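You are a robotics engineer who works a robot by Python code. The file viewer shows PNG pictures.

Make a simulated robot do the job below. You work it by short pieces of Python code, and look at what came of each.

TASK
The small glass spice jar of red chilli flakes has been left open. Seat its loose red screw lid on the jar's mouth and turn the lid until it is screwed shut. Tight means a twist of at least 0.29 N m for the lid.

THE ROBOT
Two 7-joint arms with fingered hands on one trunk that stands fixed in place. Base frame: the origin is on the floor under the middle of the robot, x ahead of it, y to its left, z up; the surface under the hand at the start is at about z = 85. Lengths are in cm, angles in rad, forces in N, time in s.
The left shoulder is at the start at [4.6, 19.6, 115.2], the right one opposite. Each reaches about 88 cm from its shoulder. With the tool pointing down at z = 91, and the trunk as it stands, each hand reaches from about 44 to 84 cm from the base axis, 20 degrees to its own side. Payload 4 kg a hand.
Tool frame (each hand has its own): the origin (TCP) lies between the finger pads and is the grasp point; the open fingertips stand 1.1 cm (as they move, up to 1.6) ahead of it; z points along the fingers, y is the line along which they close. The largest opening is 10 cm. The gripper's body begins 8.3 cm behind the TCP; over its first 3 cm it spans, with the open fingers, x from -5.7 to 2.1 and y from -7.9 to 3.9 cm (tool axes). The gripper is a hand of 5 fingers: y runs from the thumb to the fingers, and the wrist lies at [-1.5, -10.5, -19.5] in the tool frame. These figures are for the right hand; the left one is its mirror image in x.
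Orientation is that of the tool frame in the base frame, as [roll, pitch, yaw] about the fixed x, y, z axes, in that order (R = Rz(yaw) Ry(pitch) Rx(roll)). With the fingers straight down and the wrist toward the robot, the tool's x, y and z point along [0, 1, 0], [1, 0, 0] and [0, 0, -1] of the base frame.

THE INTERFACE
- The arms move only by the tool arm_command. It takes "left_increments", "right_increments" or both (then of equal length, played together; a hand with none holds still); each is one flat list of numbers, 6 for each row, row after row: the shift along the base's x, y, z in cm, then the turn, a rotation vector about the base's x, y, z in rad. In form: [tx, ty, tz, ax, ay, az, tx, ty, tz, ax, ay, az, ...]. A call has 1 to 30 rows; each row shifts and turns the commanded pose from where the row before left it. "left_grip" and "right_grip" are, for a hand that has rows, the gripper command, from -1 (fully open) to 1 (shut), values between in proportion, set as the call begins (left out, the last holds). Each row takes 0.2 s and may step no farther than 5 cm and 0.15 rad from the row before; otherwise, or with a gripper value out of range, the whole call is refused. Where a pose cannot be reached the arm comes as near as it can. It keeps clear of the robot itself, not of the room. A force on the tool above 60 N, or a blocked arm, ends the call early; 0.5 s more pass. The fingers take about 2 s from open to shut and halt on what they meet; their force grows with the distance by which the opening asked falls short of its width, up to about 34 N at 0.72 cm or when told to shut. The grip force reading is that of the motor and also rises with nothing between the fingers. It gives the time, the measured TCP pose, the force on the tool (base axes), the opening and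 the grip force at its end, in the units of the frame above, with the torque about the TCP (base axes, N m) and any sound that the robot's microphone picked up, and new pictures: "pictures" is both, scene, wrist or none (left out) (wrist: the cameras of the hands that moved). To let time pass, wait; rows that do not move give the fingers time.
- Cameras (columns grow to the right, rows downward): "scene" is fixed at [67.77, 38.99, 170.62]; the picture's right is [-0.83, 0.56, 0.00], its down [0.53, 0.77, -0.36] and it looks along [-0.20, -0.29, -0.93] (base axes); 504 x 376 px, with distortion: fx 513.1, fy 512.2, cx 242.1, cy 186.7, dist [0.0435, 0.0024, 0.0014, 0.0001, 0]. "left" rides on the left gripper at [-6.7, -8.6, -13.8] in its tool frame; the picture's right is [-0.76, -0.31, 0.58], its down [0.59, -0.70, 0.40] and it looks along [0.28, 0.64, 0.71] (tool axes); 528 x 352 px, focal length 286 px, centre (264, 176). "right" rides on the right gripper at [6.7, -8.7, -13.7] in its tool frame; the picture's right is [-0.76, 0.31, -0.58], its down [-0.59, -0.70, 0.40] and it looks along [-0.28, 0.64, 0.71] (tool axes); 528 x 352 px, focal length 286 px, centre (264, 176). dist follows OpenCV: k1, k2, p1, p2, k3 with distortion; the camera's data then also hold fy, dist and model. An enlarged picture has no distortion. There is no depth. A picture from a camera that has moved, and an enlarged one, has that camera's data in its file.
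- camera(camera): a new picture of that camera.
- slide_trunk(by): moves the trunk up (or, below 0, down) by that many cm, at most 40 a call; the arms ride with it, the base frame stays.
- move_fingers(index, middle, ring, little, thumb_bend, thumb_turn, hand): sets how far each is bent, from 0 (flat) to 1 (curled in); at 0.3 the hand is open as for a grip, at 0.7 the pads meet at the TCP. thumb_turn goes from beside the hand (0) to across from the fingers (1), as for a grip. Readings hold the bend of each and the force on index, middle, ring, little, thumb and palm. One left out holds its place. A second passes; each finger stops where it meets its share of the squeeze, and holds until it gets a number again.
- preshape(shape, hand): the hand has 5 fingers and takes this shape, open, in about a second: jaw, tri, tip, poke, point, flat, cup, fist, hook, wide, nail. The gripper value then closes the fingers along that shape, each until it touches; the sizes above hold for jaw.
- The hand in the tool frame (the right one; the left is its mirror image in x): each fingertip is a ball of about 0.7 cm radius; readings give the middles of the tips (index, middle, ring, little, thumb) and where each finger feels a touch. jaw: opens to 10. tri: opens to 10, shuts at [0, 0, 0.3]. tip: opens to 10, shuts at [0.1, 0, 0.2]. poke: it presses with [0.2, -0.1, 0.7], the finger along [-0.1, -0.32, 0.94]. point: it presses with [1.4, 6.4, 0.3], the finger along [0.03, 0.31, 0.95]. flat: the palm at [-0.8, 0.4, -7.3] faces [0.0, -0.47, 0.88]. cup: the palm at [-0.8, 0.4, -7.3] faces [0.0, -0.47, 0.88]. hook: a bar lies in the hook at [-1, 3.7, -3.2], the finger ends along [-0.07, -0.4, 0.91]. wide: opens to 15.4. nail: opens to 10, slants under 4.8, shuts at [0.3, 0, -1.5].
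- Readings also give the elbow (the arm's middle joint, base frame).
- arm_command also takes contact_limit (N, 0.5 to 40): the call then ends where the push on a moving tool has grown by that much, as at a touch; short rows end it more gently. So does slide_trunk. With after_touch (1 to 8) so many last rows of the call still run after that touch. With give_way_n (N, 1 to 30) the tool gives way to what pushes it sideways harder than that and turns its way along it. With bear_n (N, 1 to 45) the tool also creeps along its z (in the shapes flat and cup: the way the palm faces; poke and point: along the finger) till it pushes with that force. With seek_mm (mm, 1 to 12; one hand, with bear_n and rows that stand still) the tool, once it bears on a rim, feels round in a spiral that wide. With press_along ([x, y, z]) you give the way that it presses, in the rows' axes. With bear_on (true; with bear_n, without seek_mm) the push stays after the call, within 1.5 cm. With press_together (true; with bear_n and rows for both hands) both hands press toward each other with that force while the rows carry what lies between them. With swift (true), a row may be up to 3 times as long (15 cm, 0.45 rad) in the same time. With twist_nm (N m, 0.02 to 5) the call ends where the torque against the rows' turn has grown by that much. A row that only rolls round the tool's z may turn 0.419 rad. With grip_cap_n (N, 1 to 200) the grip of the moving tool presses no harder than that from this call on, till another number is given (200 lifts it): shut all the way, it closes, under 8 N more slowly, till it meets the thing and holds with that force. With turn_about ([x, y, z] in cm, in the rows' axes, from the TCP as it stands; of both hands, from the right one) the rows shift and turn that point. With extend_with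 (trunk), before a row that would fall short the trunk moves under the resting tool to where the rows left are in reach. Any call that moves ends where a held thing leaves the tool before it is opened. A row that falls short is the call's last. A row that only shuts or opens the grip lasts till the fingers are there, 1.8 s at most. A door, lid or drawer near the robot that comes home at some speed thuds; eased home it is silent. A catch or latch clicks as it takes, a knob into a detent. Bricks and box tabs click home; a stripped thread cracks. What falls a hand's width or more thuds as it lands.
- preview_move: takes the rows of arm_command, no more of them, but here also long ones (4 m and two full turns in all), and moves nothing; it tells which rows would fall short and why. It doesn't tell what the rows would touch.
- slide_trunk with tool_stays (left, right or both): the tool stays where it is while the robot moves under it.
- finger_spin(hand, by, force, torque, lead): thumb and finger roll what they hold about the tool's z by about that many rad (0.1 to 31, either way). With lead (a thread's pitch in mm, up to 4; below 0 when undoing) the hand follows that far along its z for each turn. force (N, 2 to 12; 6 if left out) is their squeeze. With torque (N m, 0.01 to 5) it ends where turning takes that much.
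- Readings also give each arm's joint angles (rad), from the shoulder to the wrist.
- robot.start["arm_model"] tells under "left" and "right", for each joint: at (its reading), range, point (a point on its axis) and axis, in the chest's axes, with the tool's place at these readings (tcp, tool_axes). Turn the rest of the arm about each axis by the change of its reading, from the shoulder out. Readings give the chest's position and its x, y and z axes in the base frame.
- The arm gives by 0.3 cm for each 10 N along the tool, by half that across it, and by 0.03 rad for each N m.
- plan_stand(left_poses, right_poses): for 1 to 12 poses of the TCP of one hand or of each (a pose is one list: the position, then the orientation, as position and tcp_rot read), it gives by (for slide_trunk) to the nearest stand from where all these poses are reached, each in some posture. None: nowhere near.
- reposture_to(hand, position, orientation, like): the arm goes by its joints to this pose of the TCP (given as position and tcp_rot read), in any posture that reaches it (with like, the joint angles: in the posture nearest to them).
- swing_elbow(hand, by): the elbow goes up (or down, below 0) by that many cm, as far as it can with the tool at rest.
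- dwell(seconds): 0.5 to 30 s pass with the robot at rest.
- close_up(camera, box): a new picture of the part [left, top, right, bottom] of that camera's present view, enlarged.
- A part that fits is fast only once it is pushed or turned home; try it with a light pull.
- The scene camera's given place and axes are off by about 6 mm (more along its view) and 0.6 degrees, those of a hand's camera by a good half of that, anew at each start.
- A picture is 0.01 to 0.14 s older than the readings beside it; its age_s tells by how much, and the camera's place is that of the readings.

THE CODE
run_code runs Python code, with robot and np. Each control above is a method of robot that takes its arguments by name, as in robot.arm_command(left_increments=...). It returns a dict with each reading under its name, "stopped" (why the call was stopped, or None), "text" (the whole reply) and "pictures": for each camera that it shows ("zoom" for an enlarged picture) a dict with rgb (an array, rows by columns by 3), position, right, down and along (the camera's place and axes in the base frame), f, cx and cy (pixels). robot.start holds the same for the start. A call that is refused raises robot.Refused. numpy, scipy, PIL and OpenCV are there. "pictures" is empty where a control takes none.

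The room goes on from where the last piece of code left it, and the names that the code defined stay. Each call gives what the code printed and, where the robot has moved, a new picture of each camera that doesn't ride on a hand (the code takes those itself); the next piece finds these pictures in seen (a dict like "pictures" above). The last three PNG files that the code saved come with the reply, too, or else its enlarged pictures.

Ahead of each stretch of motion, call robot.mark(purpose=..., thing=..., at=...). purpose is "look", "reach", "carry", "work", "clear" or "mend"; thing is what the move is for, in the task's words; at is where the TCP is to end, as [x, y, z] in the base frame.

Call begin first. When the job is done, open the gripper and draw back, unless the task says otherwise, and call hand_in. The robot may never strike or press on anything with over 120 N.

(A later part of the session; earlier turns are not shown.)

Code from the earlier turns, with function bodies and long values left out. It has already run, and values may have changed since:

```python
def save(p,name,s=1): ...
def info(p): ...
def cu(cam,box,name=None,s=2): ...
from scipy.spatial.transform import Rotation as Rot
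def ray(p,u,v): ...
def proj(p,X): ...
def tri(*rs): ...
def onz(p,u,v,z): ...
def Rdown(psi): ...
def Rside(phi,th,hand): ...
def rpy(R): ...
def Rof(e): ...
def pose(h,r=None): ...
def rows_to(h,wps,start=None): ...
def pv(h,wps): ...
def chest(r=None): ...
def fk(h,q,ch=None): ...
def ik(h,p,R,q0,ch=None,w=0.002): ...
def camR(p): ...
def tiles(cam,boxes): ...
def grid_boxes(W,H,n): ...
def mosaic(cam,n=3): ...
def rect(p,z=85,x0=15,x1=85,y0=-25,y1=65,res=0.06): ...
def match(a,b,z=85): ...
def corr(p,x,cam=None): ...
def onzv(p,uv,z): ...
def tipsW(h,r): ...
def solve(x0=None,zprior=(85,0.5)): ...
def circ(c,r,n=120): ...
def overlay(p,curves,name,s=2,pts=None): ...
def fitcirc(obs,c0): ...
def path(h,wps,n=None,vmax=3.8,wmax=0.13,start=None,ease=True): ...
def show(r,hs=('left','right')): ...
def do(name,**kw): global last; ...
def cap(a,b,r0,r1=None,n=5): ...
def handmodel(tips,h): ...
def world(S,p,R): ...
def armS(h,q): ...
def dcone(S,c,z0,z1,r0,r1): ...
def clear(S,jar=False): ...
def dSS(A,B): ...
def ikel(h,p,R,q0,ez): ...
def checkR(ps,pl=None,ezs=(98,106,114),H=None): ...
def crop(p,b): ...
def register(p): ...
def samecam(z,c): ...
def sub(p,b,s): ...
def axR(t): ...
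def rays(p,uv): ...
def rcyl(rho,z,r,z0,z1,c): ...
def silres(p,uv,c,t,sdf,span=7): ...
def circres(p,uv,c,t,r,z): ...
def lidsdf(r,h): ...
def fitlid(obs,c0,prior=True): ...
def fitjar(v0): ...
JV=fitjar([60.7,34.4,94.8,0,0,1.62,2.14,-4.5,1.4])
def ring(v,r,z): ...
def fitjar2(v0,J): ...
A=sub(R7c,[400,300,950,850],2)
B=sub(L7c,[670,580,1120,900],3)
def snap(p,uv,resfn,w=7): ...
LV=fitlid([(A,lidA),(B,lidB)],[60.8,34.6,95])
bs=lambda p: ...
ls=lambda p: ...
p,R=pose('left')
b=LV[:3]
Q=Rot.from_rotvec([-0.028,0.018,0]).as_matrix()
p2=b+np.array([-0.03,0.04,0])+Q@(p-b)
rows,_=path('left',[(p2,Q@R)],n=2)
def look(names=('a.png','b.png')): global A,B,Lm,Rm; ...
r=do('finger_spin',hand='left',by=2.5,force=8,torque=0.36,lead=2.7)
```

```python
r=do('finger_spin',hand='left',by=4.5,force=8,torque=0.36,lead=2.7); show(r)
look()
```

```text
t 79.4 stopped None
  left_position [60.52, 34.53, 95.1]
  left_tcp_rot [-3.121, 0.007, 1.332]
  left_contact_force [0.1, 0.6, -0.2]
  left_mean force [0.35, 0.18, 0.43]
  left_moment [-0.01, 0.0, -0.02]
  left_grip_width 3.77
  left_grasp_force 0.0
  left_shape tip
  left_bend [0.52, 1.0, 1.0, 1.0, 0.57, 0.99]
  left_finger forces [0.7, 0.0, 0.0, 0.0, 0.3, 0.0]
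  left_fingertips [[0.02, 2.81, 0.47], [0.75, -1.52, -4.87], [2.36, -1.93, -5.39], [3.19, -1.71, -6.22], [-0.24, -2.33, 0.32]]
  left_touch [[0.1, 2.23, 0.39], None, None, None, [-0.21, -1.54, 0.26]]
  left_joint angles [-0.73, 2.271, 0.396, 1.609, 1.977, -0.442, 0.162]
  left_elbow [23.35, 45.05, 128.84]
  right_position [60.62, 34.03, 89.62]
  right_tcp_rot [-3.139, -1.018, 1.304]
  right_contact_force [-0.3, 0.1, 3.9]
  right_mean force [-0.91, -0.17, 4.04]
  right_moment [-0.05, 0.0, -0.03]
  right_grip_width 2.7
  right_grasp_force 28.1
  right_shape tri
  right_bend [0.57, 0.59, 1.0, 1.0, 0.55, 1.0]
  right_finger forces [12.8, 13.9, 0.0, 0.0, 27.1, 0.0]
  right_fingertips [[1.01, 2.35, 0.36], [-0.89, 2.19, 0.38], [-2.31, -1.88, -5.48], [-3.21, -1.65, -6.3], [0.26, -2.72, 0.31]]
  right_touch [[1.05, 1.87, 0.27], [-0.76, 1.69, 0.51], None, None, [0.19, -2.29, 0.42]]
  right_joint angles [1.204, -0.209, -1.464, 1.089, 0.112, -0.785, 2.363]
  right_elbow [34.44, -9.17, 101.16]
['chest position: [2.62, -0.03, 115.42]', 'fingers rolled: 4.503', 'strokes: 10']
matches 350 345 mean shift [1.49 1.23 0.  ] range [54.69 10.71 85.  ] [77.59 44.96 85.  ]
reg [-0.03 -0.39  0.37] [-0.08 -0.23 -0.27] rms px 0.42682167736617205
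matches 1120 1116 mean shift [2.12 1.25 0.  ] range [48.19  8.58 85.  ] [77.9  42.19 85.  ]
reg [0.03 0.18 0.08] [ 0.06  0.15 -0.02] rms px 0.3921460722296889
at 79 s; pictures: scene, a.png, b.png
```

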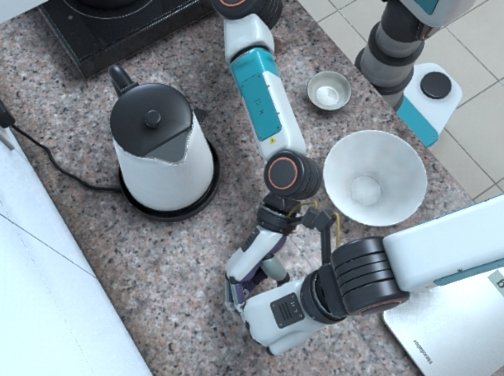

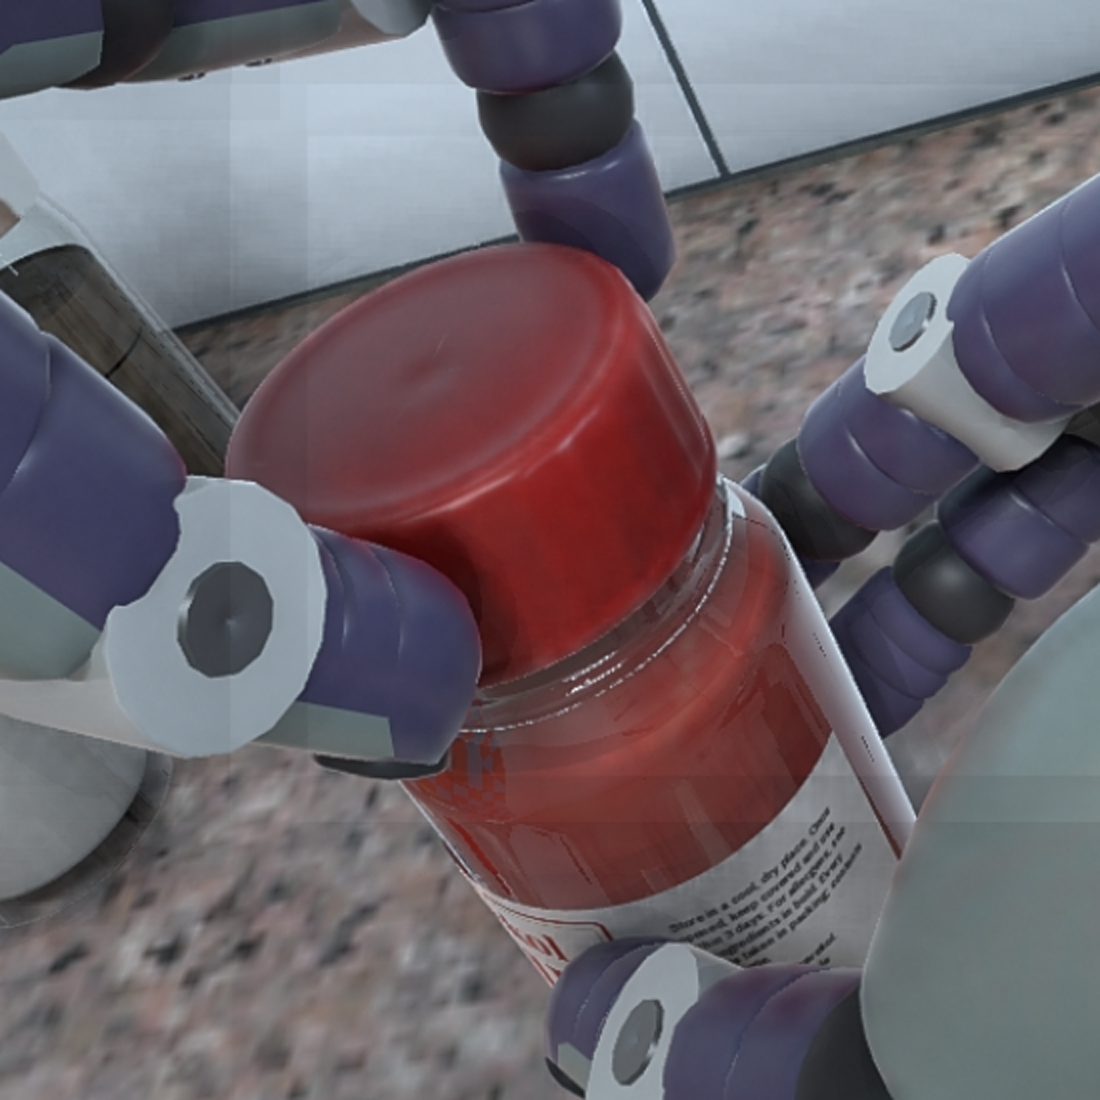

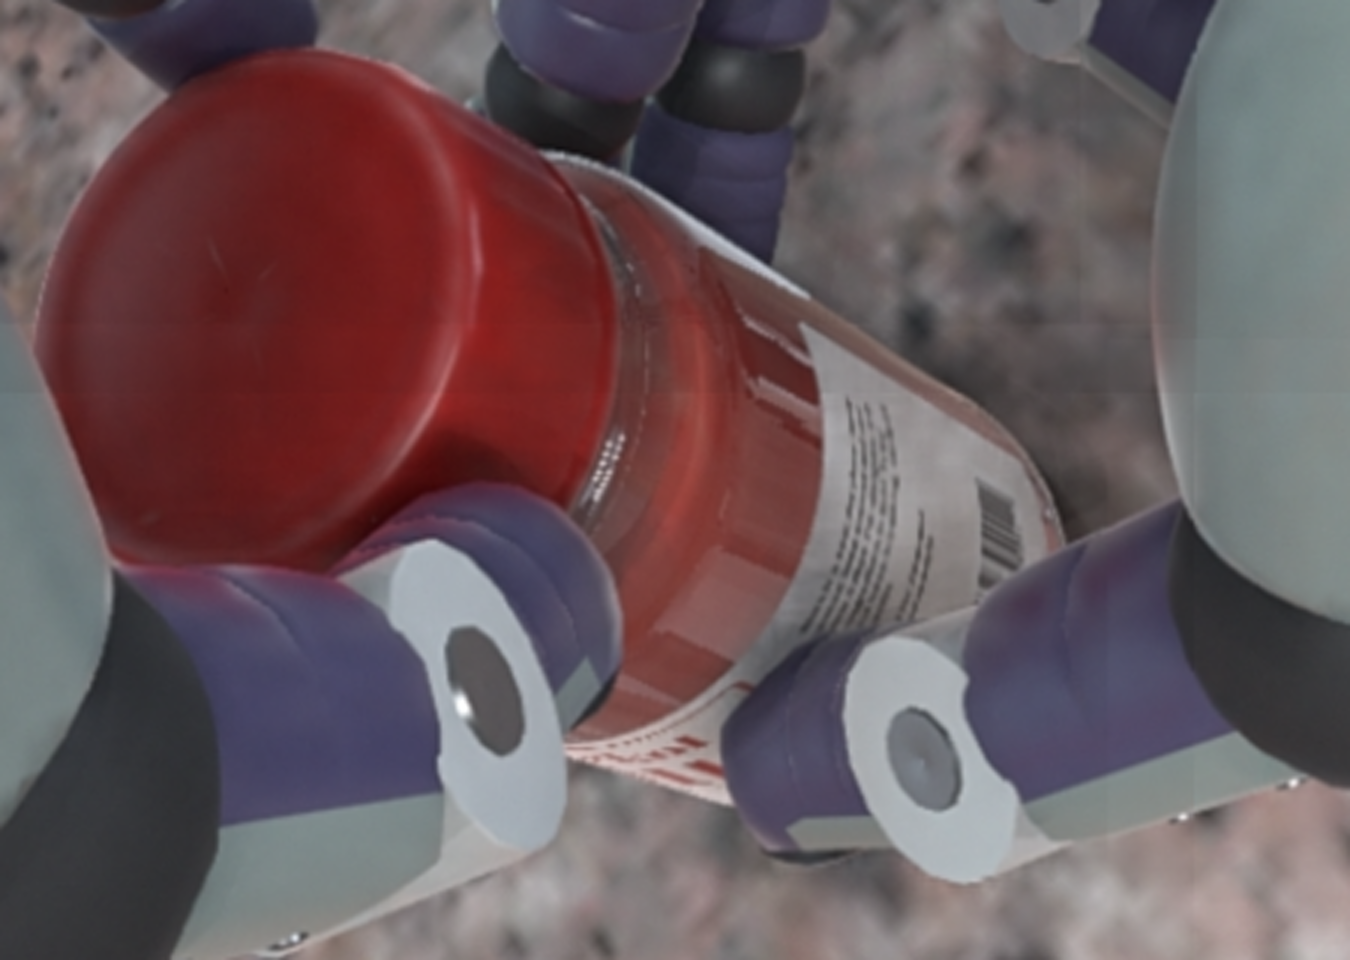

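```python
print(r['text'][-700:])
lidA=[(226,465),(240,415),(285,360),(360,300),(440,262),(510,244),(560,245),(605,262),(650,315),(685,385),(708,430),(717,470),(700,530),(650,598),(580,652),(520,678)]
lidB=[(36,340),(45,285),(85,195),(145,118),(215,68),(300,48),(365,56),(425,88),(490,122),(555,170),(598,235),(616,330),(607,415),(580,490)]
LV=fitlid([(A,lidA),(B,lidB)],[60.8,34.6,93.4])
lidA=snap(A,lidA,lambda uv:silres(A,uv,LV[:3],LV[3:5],lidsdf(*LV[5:]),4),5); lidB=snap(B,lidB,lambda uv:silres(B,uv,LV[:3],LV[3:5],lidsdf(*LV[5:]),4),5)
LV=fitlid([(A,lidA),(B,lidB)],[60.8,34.6,93.4])
bodyA=[(420,808),(460,865),(500,922),(540,975),(815,610),(860,705),(905,800)]
bodyB=[(830,312),(900,358),(975,405),(600,765),(660,783),(715,798)]
labA=[(500,903),(560,911),(620,905),(690,877),(760,825),(810,768),(830,737)]
labB=[(808,335),(822,400),(822,470),(805,545),(770,620),(710,690),(620,735)]
JV2=fitjar2(JV[:5],JV)
bodyA=snap(A,bodyA,bs(A),5); bodyB=snap(B,bodyB,bs(B),6); labA=snap(A,labA,ls(A)); labB=snap(B,labB,ls(B))
JV2=fitjar2(JV[:5],JV)
p,R=pose('left'); print('lid top in tool',R.T@(LV[:3]+axR(LV[3:5])[:,2]*LV[6]-p))
cs=[ring(LV,LV[5]+.03,0.05),ring(LV,LV[5]-.05,LV[6]-.05),ring(JV2,JV[5],-0.05),ring(JV2,JV[6],JV[7]),ring(JV2,JV[6],-9.6)]
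overlay(A,cs,'a.png',1); overlay(B,cs,'b.png',1)
```

```text
-0.05, 0.0, -0.03]
right_grip_width: 2.7
right_grasp_force: 28.1
right_shape: tri
right_bend: [0.57, 0.59, 1.0, 1.0, 0.55, 1.0]
right_finger forces: [12.8, 13.9, 0.0, 0.0, 27.1, 0.0]
right_fingertips: [[1.01, 2.35, 0.36], [-0.89, 2.19, 0.38], [-2.31, -1.88, -5.48], [-3.21, -1.65, -6.3], [0.26, -2.72, 0.31]]
right_touch: [[1.05, 1.87, 0.27], [-0.76, 1.69, 0.51], -, -, [0.19, -2.29, 0.42]]
right_joint angles: [1.204, -0.209, -1.464, 1.089, 0.112, -0.785, 2.363]
right_elbow: [34.44, -9.17, 101.16]
trunk travel left (down, up): [-35.0, 39.7]
chest position: [2.62, -0.03, 115.42]
chest axes: [[0.9963, 0.0003, -0.086], [-0.0003, 1.0, 0.0], [0.086, 0.0001, 0.9963]]
fingers rolled: 4.503
strokes: 10
lid bottom c [60.64 34.76 93.52] tilt deg [-1.42 -1.41] r,h [1.92 1.73] rms 0.01106850606749733
lid bottom c [60.63 34.75 93.55] tilt deg [-1.7  -1.01] r,h [1.93 1.72] rms 0.02112702370772646
mouth c [60.64 34.73 94.91] tilt deg [ 0.64 -1.05] rms 0.02146250400917979
mouth c [60.69 34.71 94.9 ] tilt deg [ 1.18 -1.01] rms 0.01711200146807001
lid top in tool [ 0.19  0.01 -0.17]
at 79 s; pictures: a.png, b.png
```

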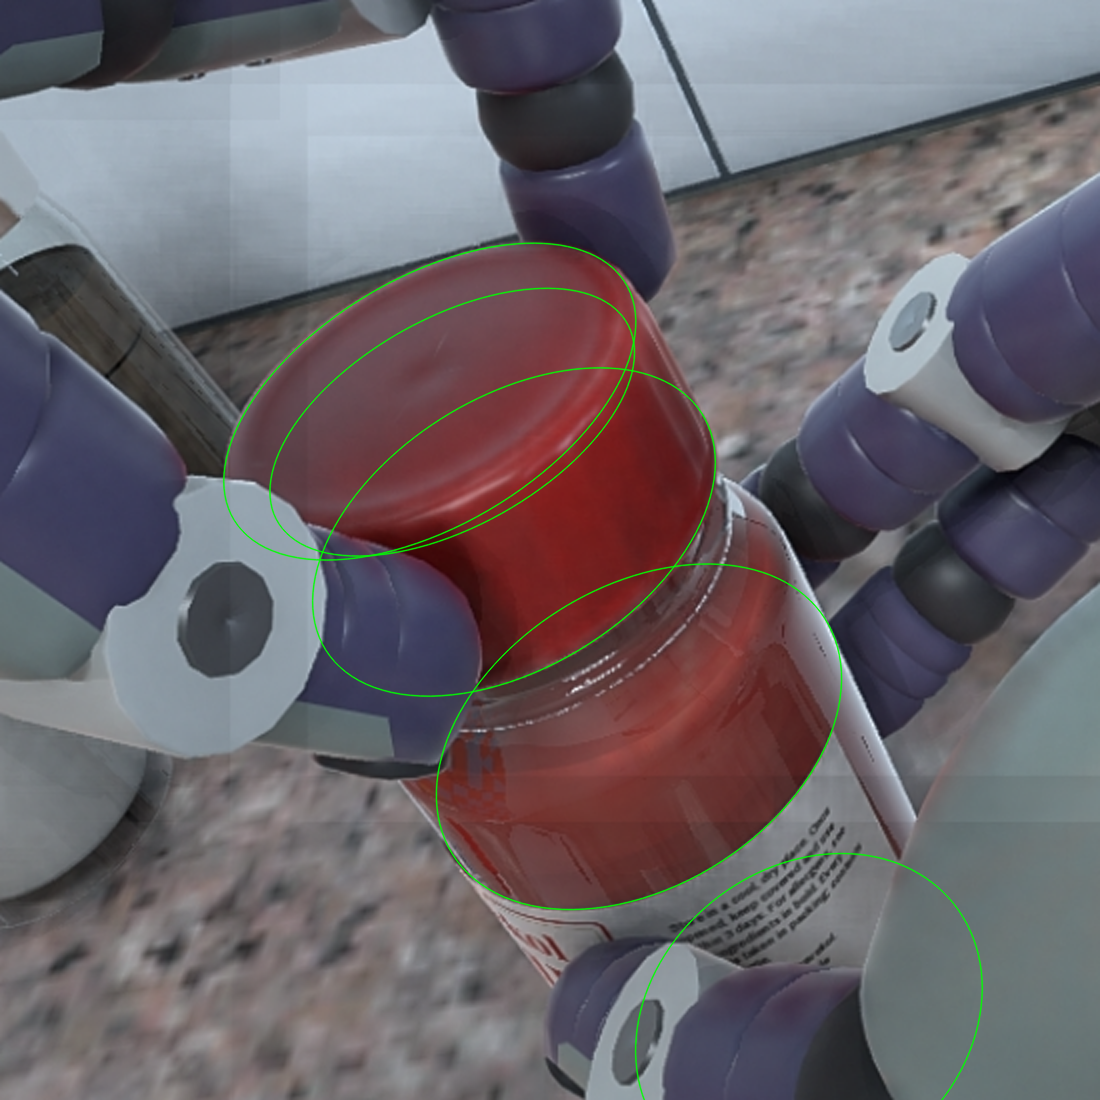

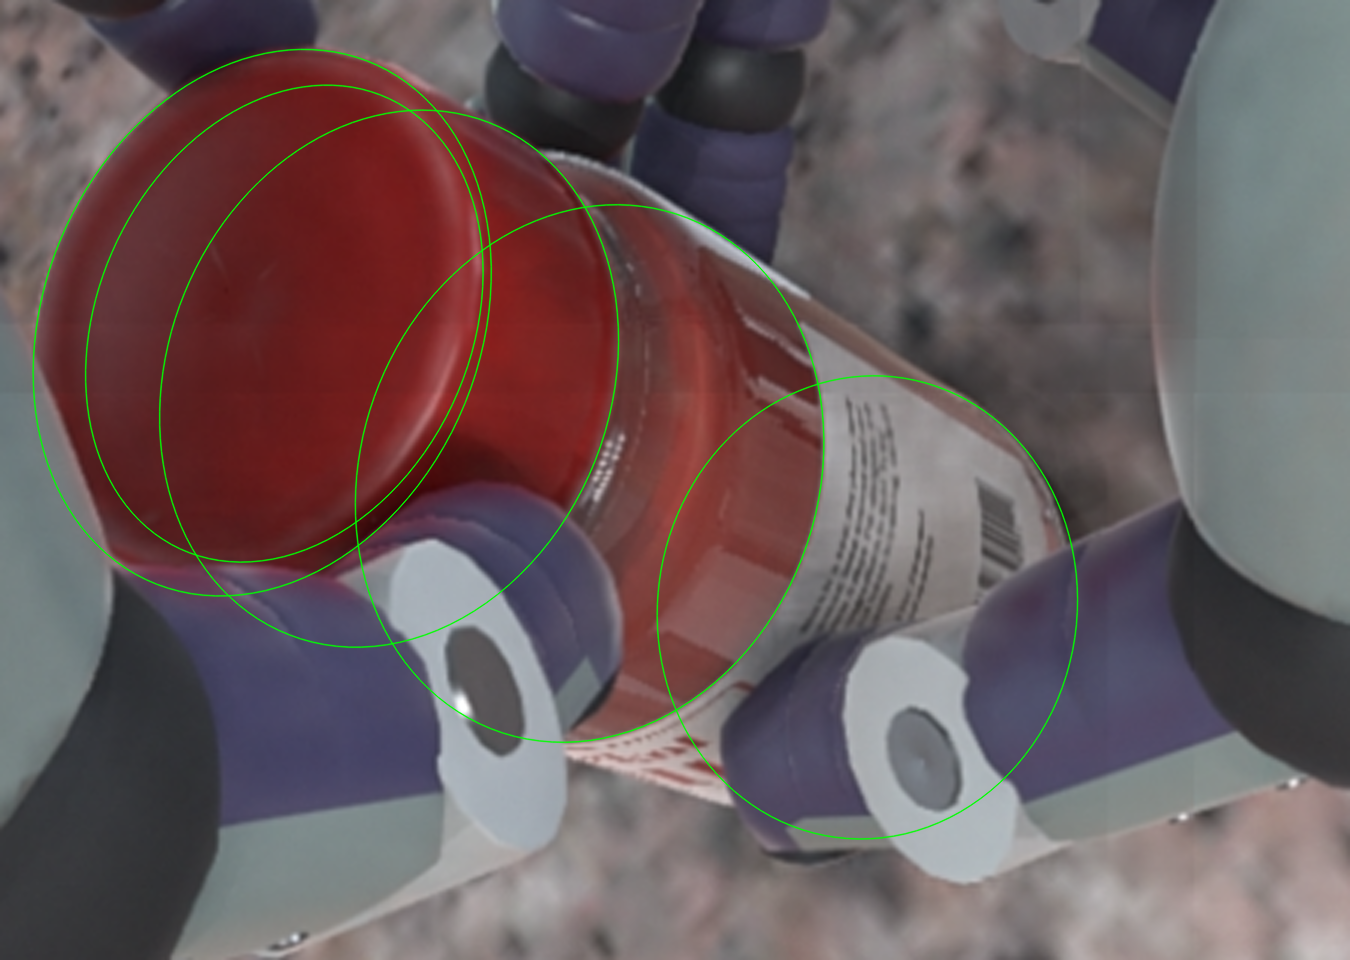

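```python
robot.mark(purpose='work',thing='red screw lid (tighten)',at=list(pose('left')[0]))
r=do('arm_command',left_increments=[0]*6*3,left_grip=1,grip_cap_n=32); show(r)
A_before,B_before=A,B
```

```text
t 81.2 stopped None
  left_position [60.39, 34.62, 95.13]
  left_tcp_rot [-3.12, 0.007, 1.328]
  left_contact_force [0.8, -1.1, -0.4]
  left_mean force [0.5, -0.39, 0.08]
  left_moment [-0.04, -0.02, -0.07]
  left_grip_width 3.19
  left_grasp_force 26.9
  left_shape tip
  left_bend [0.55, 1.0, 1.0, 1.0, 0.59, 1.0]
  left_finger forces [19.2, 0.0, 0.0, 0.0, 18.7, 0.1]
  left_fingertips [[0.15, 2.35, 0.41], [0.84, -1.64, -4.74], [2.36, -1.93, -5.39], [3.19, -1.71, -6.22], [-0.03, -1.97, 0.19]]
  left_touch [[0.23, 2.09, 0.29], None, None, None, [0.13, -1.77, 0.24]]
  left_joint angles [-0.728, 2.271, 0.394, 1.613, 1.976, -0.442, 0.164]
  left_elbow [23.35, 45.05, 128.84]
  right_position [60.72, 34.22, 89.67]
  right_tcp_rot [-3.139, -1.018, 1.306]
  right_contact_force [-1.0, 2.2, 4.8]
  right_mean force [-0.64, 0.53, 4.33]
  right_moment [0.0, 0.03, 0.02]
  right_grip_width 2.7
  right_grasp_force 28.2
  right_shape tri
  right_bend [0.57, 0.59, 1.0, 1.0, 0.55, 1.0]
  right_finger forces [12.9, 13.9, 0.1, 0.0, 27.4, 0.0]
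  right_fingertips [[1.01, 2.35, 0.36], [-0.89, 2.19, 0.38], [-2.31, -1.88, -5.48], [-3.21, -1.65, -6.3], [0.14, -2.7, 0.27]]
  right_touch [[1.03, 1.88, 0.33], [-0.81, 1.74, 0.49], None, None, [0.15, -2.24, 0.46]]
  right_joint angles [1.204, -0.211, -1.463, 1.086, 0.113, -0.782, 2.36]
  right_elbow [34.58, -9.54, 101.34]
["left joints allow a turn about the tool's z of: [1.222, -0.175]", 'chest position: [2.64, -0.03, 115.41]']
at 81 s; pictures: scene
```

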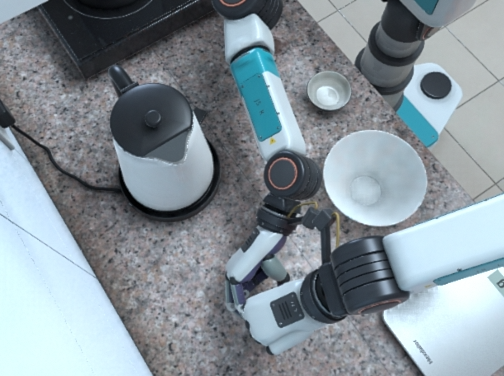

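```python
p,R=pose('left'); c=R@np.array([0.18,0.16,0])
rows=[0,0,0,0,0,-0.04]*14
r=do('arm_command',left_increments=rows,turn_about=[float(v) for v in c],twist_nm=0.40); show(r)
look()
```

```text
t 85.0 stopped stopped in row 11 (left hand): the torque grew by the amount asked; the commanded pose is now the measured one
  left_position [60.39, 34.61, 95.13]
  left_tcp_rot [-3.121, 0.006, 0.943]
  left_contact_force [0.0, -0.8, -0.2]
  left_moment [0.01, -0.09, 0.41]
  left_grip_width 2.99
  left_grasp_force 31.8
  left_shape tip
  left_bend [0.54, 1.0, 1.0, 1.0, 0.6, 1.0]
  left_finger forces [26.0, 0.1, 0.0, 0.1, 31.1, 0.1]
  left_fingertips [[0.06, 2.58, 0.47], [0.73, -1.6, -4.8], [2.28, -1.88, -5.54], [3.25, -1.66, -6.37], [-0.2, -1.81, 0.21]]
  left_touch [[0.06, 2.19, 0.37], None, None, None, [-0.1, -1.41, 0.07]]
  left_joint angles [-0.953, 2.138, 0.75, 1.45, 2.231, -0.693, -0.539]
  left_elbow [22.95, 47.33, 123.71]
  right_position [60.92, 33.97, 89.73]
  right_tcp_rot [-3.14, -1.015, 1.277]
  right_contact_force [0.8, 0.7, 2.2]
  right_moment [-0.02, 0.07, -0.43]
  right_grip_width 2.77
  right_grasp_force 28.3
  right_shape tri
  right_bend [0.58, 0.6, 1.0, 1.0, 0.55, 1.0]
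  right_finger forces [14.3, 15.2, 0.0, 0.0, 26.7, 0.1]
  right_fingertips [[0.91, 2.28, 0.45], [-0.93, 2.02, 0.28], [-2.31, -1.88, -5.48], [-3.21, -1.65, -6.3], [0.25, -2.71, 0.34]]
  right_touch [[0.91, 1.93, 0.28], [-0.78, 1.59, 0.53], None, None, [0.21, -2.3, 0.25]]
  right_joint angles [1.199, -0.222, -1.454, 1.079, 0.094, -0.81, 2.374]
  right_elbow [34.19, -9.0, 100.76]
["left joints allow a turn about the tool's z of: [0.873, -0.524]", 'chest position: [2.66, -0.03, 115.41]', 'stopped in row 11 (left hand): the torque grew by the amount asked; the commanded pose is now the measured one']
matches 365 359 mean shift [1.44 1.27 0.  ] range [55.11  9.58 85.  ] [77.78 44.3  85.  ]
reg [ 0.15 -0.3   0.39] [-0.14 -0.19 -0.24] rms px 0.3785609788729688
matches 1053 1046 mean shift [1.98 1.25 0.  ] range [47.74  3.11 85.  ] [77.78 41.1  85.  ]
reg [0.14 0.2  0.04] [ 0.24 -0.1   0.1 ] rms px 0.35419568689227043
at 85 s; pictures: scene, a.png, b.png
```

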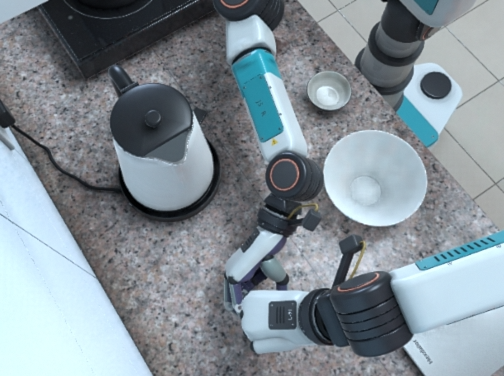

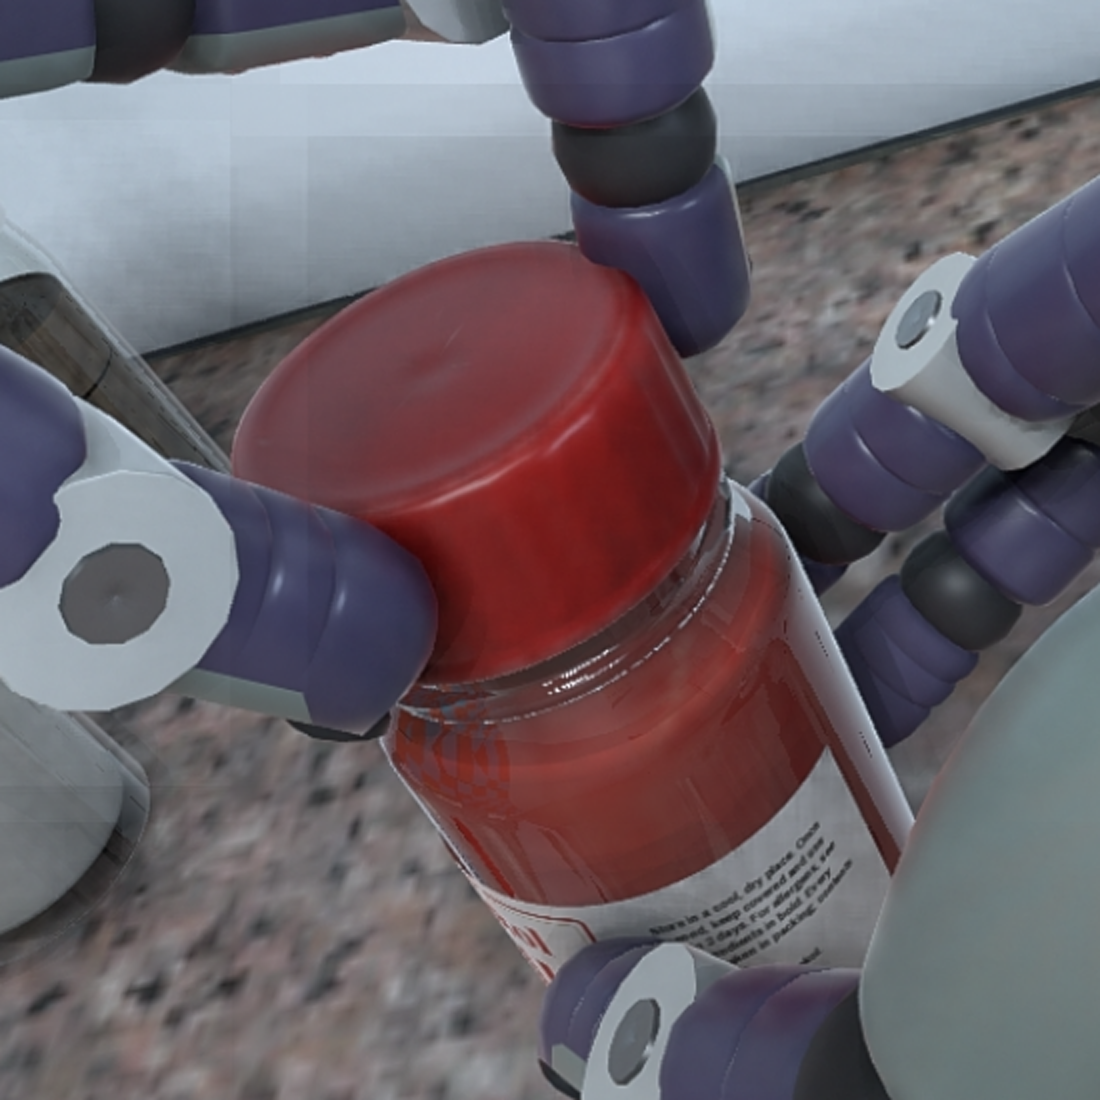

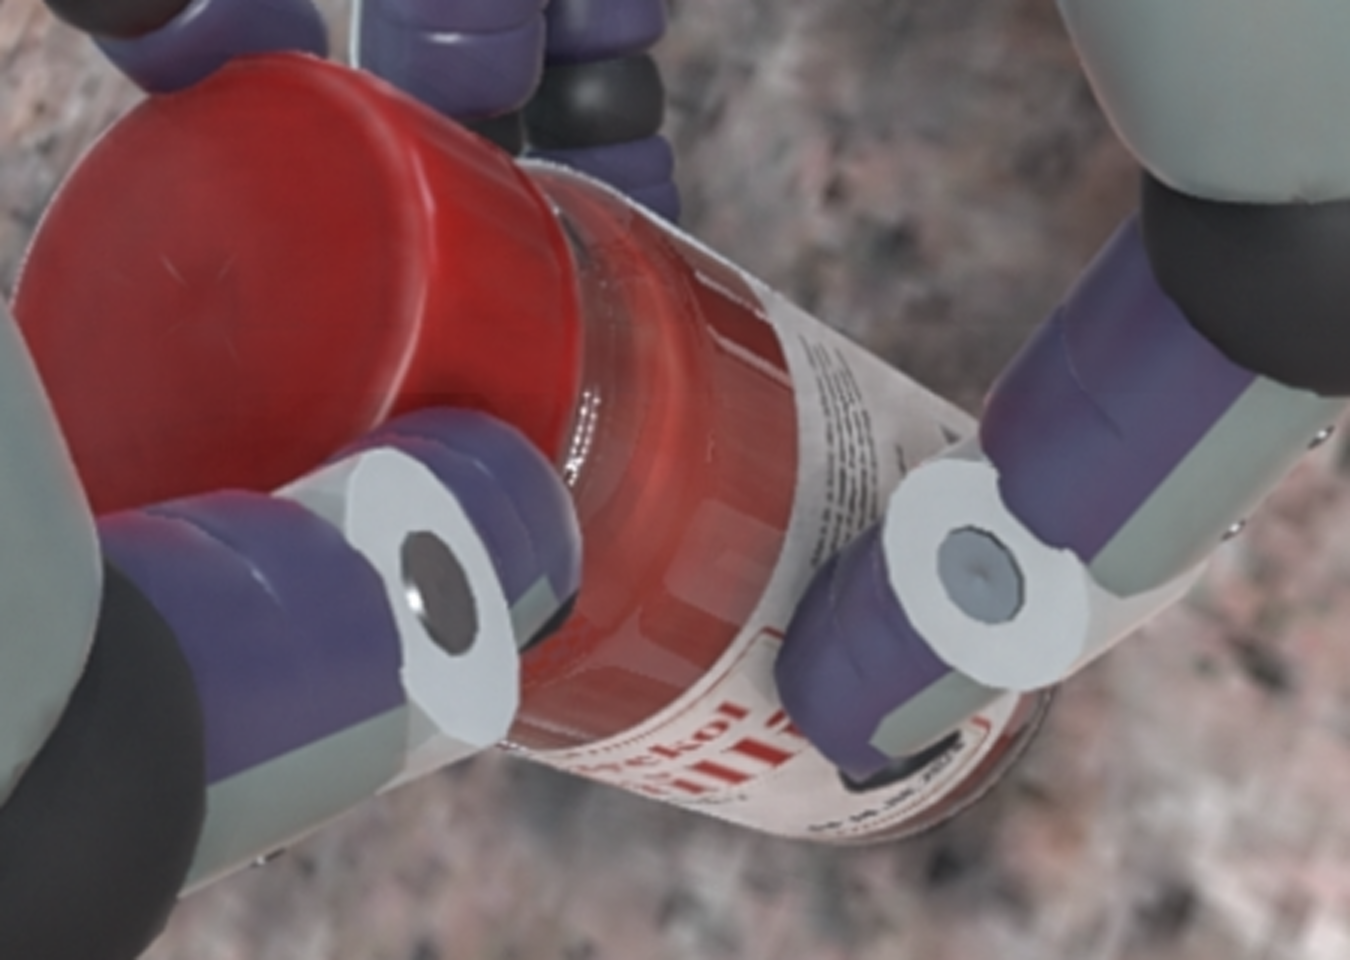

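```python
p,R=pose('left')
robot.mark(purpose='clear',thing='red screw lid',at=[float(p[0]-1),float(p[1]+1),101.5])
r=do('arm_command',left_increments=[0]*6,left_grip=-0.25); print(r['left_grip_width'],r['left_finger forces'],r['right_moment'])
if max(r['left_finger forces'])<0.5:
    rows,_=path('left',[([p[0]-0.1,p[1]+0.1,98],R),([p[0]-1,p[1]+1,101.5],R)],n=4)
    r=do('arm_command',left_increments=rows); show(r)
    Rm=register(mosaic('right')); Lm=register(mosaic('left'))
    A=sub(Rm,[400,300,950,850],2); B=sub(Lm,[760,560,1210,960],3); save(A,'a.png'); save(B,'b.png')
```

```text
6.57 [0.0, 0.1, 0.1, 0.1, 0.0, 0.0] [-0.01, 0.11, 0.0]
t 88.3 stopped None
  left_position [59.4, 35.55, 101.34]
  left_tcp_rot [-3.122, 0.005, 0.941]
  left_contact_force [-0.2, -0.1, 0.5]
  left_moment [-0.01, -0.02, 0.03]
  left_grip_width 6.5
  left_grasp_force 0.0
  left_shape tip
  left_bend [0.44, 0.91, 0.94, 0.96, 0.43, 1.0]
  left_finger forces [0.1, 0.1, 0.1, 0.0, 0.0, 0.0]
  left_fingertips [[0.01, 3.75, 0.39], [0.89, -1.17, -3.25], [2.43, -1.64, -4.11], [3.42, -1.56, -4.9], [-0.01, -3.94, 0.26]]
  left_joint angles [-0.813, 2.105, 0.752, 1.461, 2.218, -0.831, -0.506]
  left_elbow [21.02, 48.23, 125.45]
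  right_position [60.73, 33.98, 89.72]
  right_tcp_rot [-3.136, -1.015, 1.289]
  right_contact_force [0.7, -0.8, 1.4]
  right_moment [-0.06, 0.0, -0.03]
  right_grip_width 2.83
  right_grasp_force 27.5
  right_shape tri
  right_bend [0.57, 0.58, 1.0, 1.0, 0.55, 1.0]
  right_finger forces [14.3, 14.0, 0.0, 0.0, 26.5, 0.0]
  right_fingertips [[0.97, 2.3, 0.39], [-0.71, 2.26, 0.41], [-2.31, -1.88, -5.48], [-3.21, -1.65, -6.3], [0.05, -2.57, 0.28]]
  right_touch [[0.77, 2.07, 0.36], [-0.54, 1.71, 0.53], None, None, [0.12, -2.25, 0.26]]
  right_joint angles [1.201, -0.215, -1.456, 1.084, 0.105, -0.798, 2.363]
  right_elbow [34.06, -9.51, 100.87]
["left joints allow a turn about the tool's z of: [1.222, -2.618]", 'chest position: [2.64, -0.03, 115.41]']
matches 354 350 mean shift [1.47 1.17 0.  ] range [54.89 10.71 85.  ] [77.38 44.3  85.  ]
reg [ 0.08 -0.33  0.4 ] [-0.03 -0.14 -0.33] rms px 0.42313141787274905
matches 1549 1541 mean shift [2.05 1.13 0.  ] range [45.92 -2.14 85.  ] [78.06 41.98 85.  ]
reg [ 0.04  0.09 -0.14] [ 0.19 -0.04 -0.07] rms px 0.3149129964888148
at 88 s; pictures: scene, a.png, b.png
```

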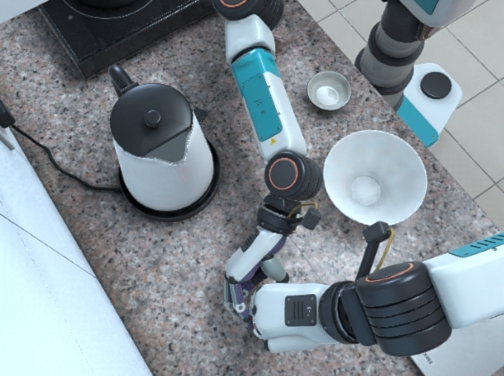

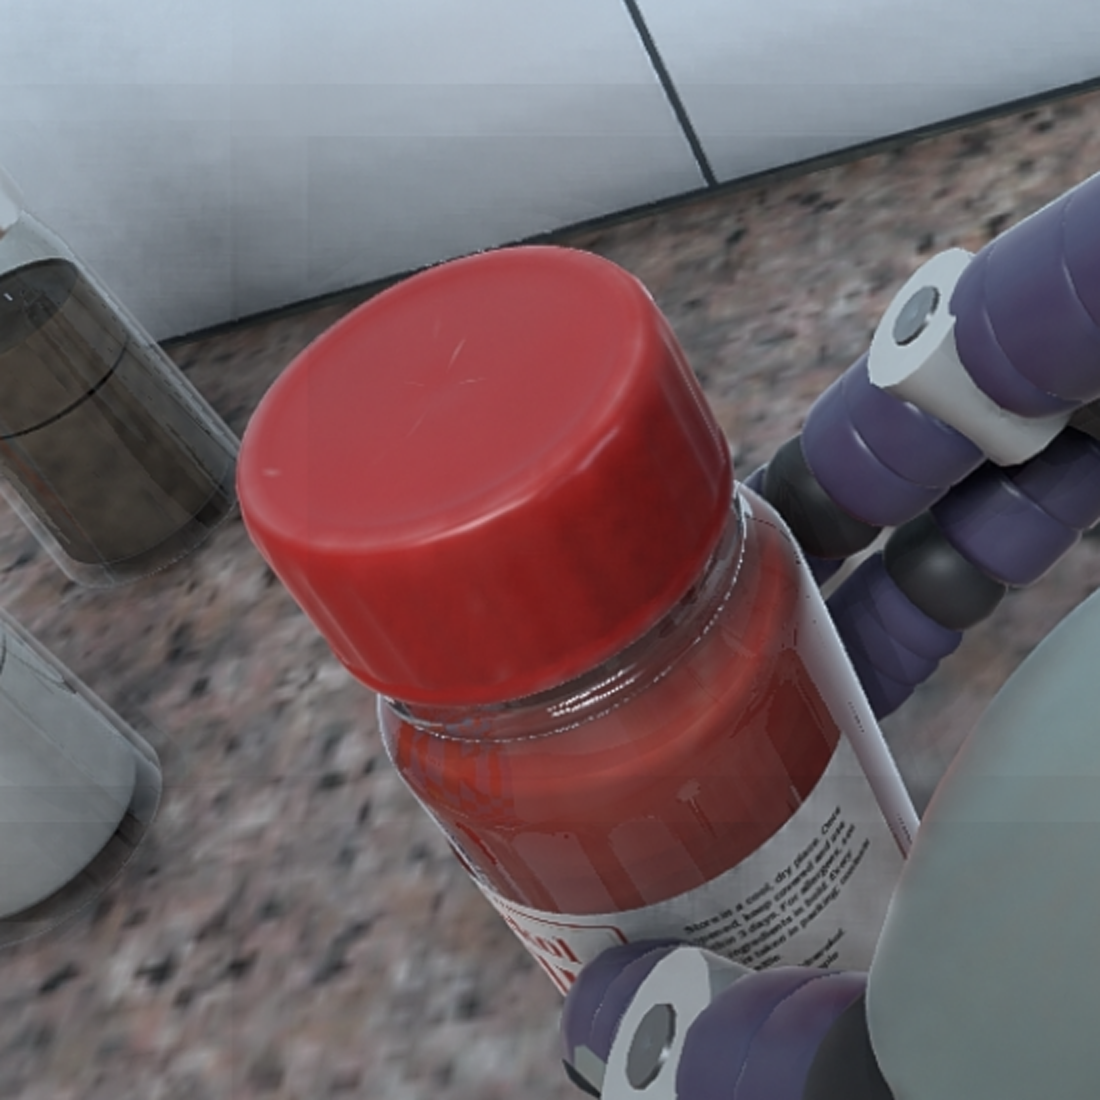

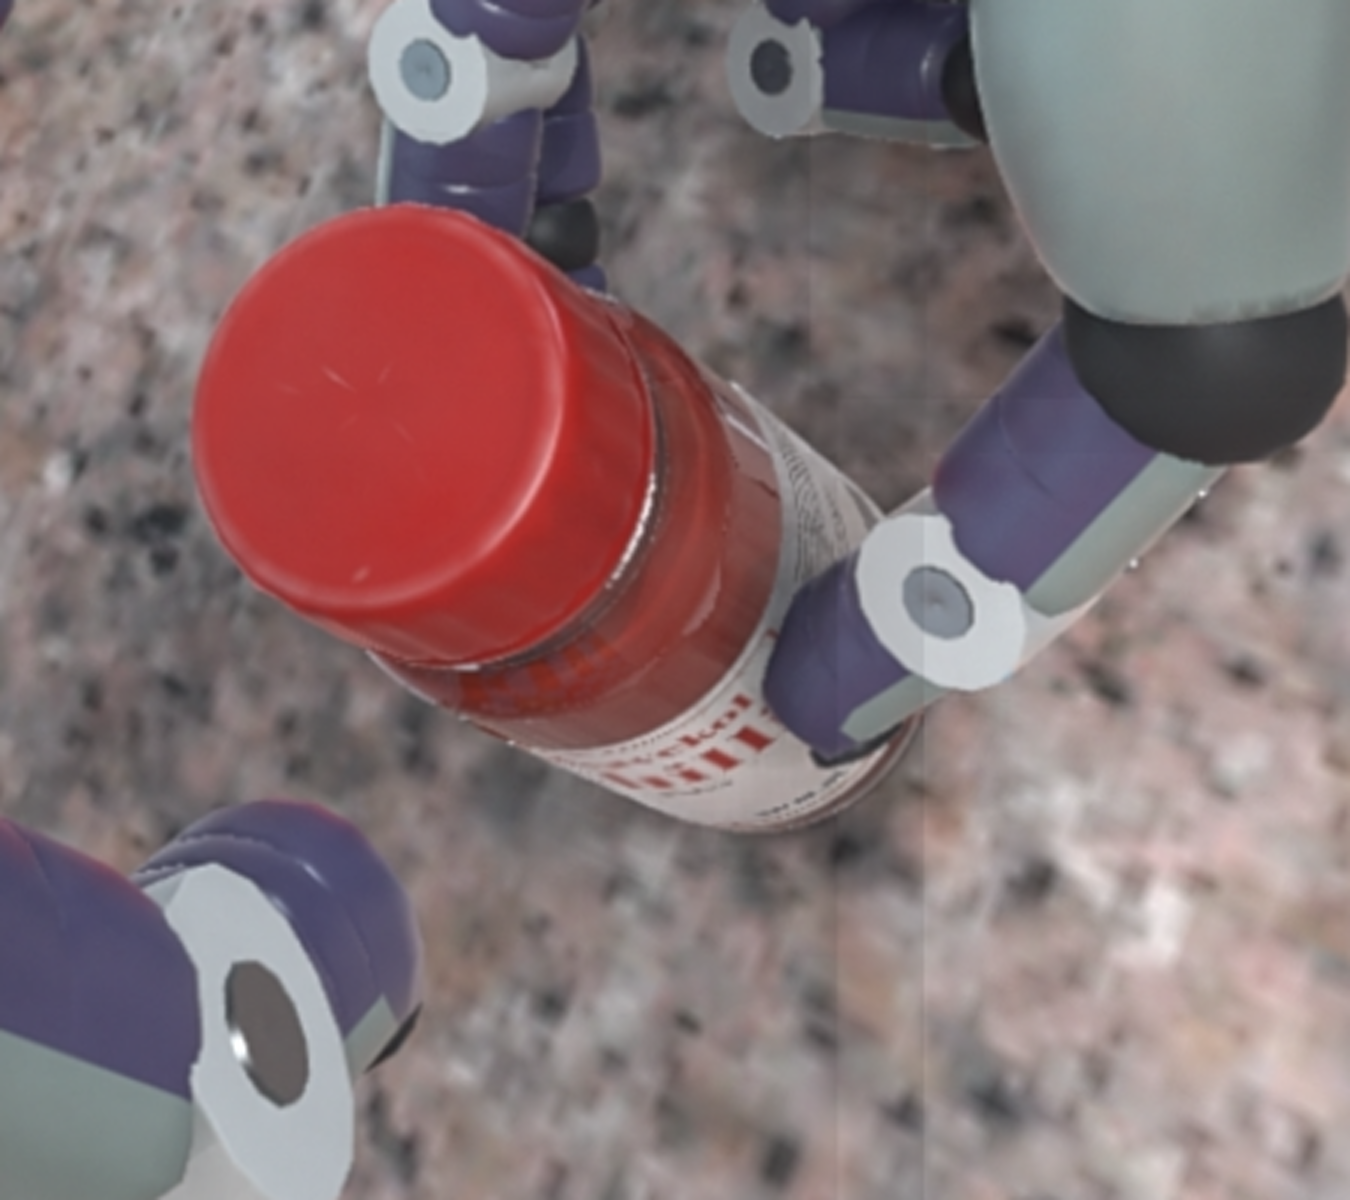

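```python
lidA=[(237,480),(250,420),(295,362),(370,300),(450,262),(520,246),(570,248),(615,266),(660,312),(700,385),(725,430),(734,480),(715,540),(665,607),(595,663),(520,695),(450,706),(390,697),(340,660),(300,605),(262,555)]
lidB=[(193,430),(205,370),(245,295),(310,232),(400,204),(460,210),(520,240),(570,276),(635,350),(654,440),(637,530),(590,600),(520,650),(450,664),(390,654),(330,632),(260,585),(212,510)]
LV=fitlid([(A,lidA),(B,lidB)],[60.8,34.6,93.4])
lidA=snap(A,lidA,lambda uv:silres(A,uv,LV[:3],LV[3:5],lidsdf(*LV[5:]),4),4); lidB=snap(B,lidB,lambda uv:silres(B,uv,LV[:3],LV[3:5],lidsdf(*LV[5:]),4),4)
LV=fitlid([(A,lidA),(B,lidB)],[60.8,34.6,93.4])
bodyA=[(420,808),(460,862),(500,916),(545,977),(820,595),(865,700),(910,805)]
bodyB=[(760,402),(810,445),(860,490),(540,760),(600,788),(660,812)]
labA=[(510,902),(570,914),(630,910),(700,884),(770,832),(820,772),(840,740)]
labB=[(760,425),(778,490),(778,560),(760,630),(715,690),(650,735),(580,752)]
JV2=fitjar2(JV[:5],JV)
bodyA=snap(A,bodyA,bs(A),5); bodyB=snap(B,bodyB,bs(B),6); labA=snap(A,labA,ls(A)); labB=snap(B,labB,ls(B))
JV2=fitjar2(JV[:5],JV)
cs=[ring(LV,LV[5]+.03,0.05),ring(LV,LV[5]-.05,LV[6]-.05),ring(JV2,1.8,-1.92),ring(JV2,JV[6],JV[7]),ring(JV2,JV[6],-9.6)]
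overlay(A,cs,'a.png',1); overlay(B,cs,'b.png',1)
```

```text
lid bottom c [60.66 34.56 93.63] tilt deg [-3.69 -1.99] r,h [1.92 1.68] rms 0.017507784749966546
lid bottom c [60.68 34.58 93.6 ] tilt deg [-3.27 -2.91] r,h [1.92 1.73] rms 0.016420066089211816
mouth c [60.73 34.53 94.94] tilt deg [ 0.01 -2.68] rms 0.017508359798760066
mouth c [60.75 34.52 94.91] tilt deg [-0.12 -2.65] rms 0.011961070865950989
at 88 s; pictures: a.png, b.png
```

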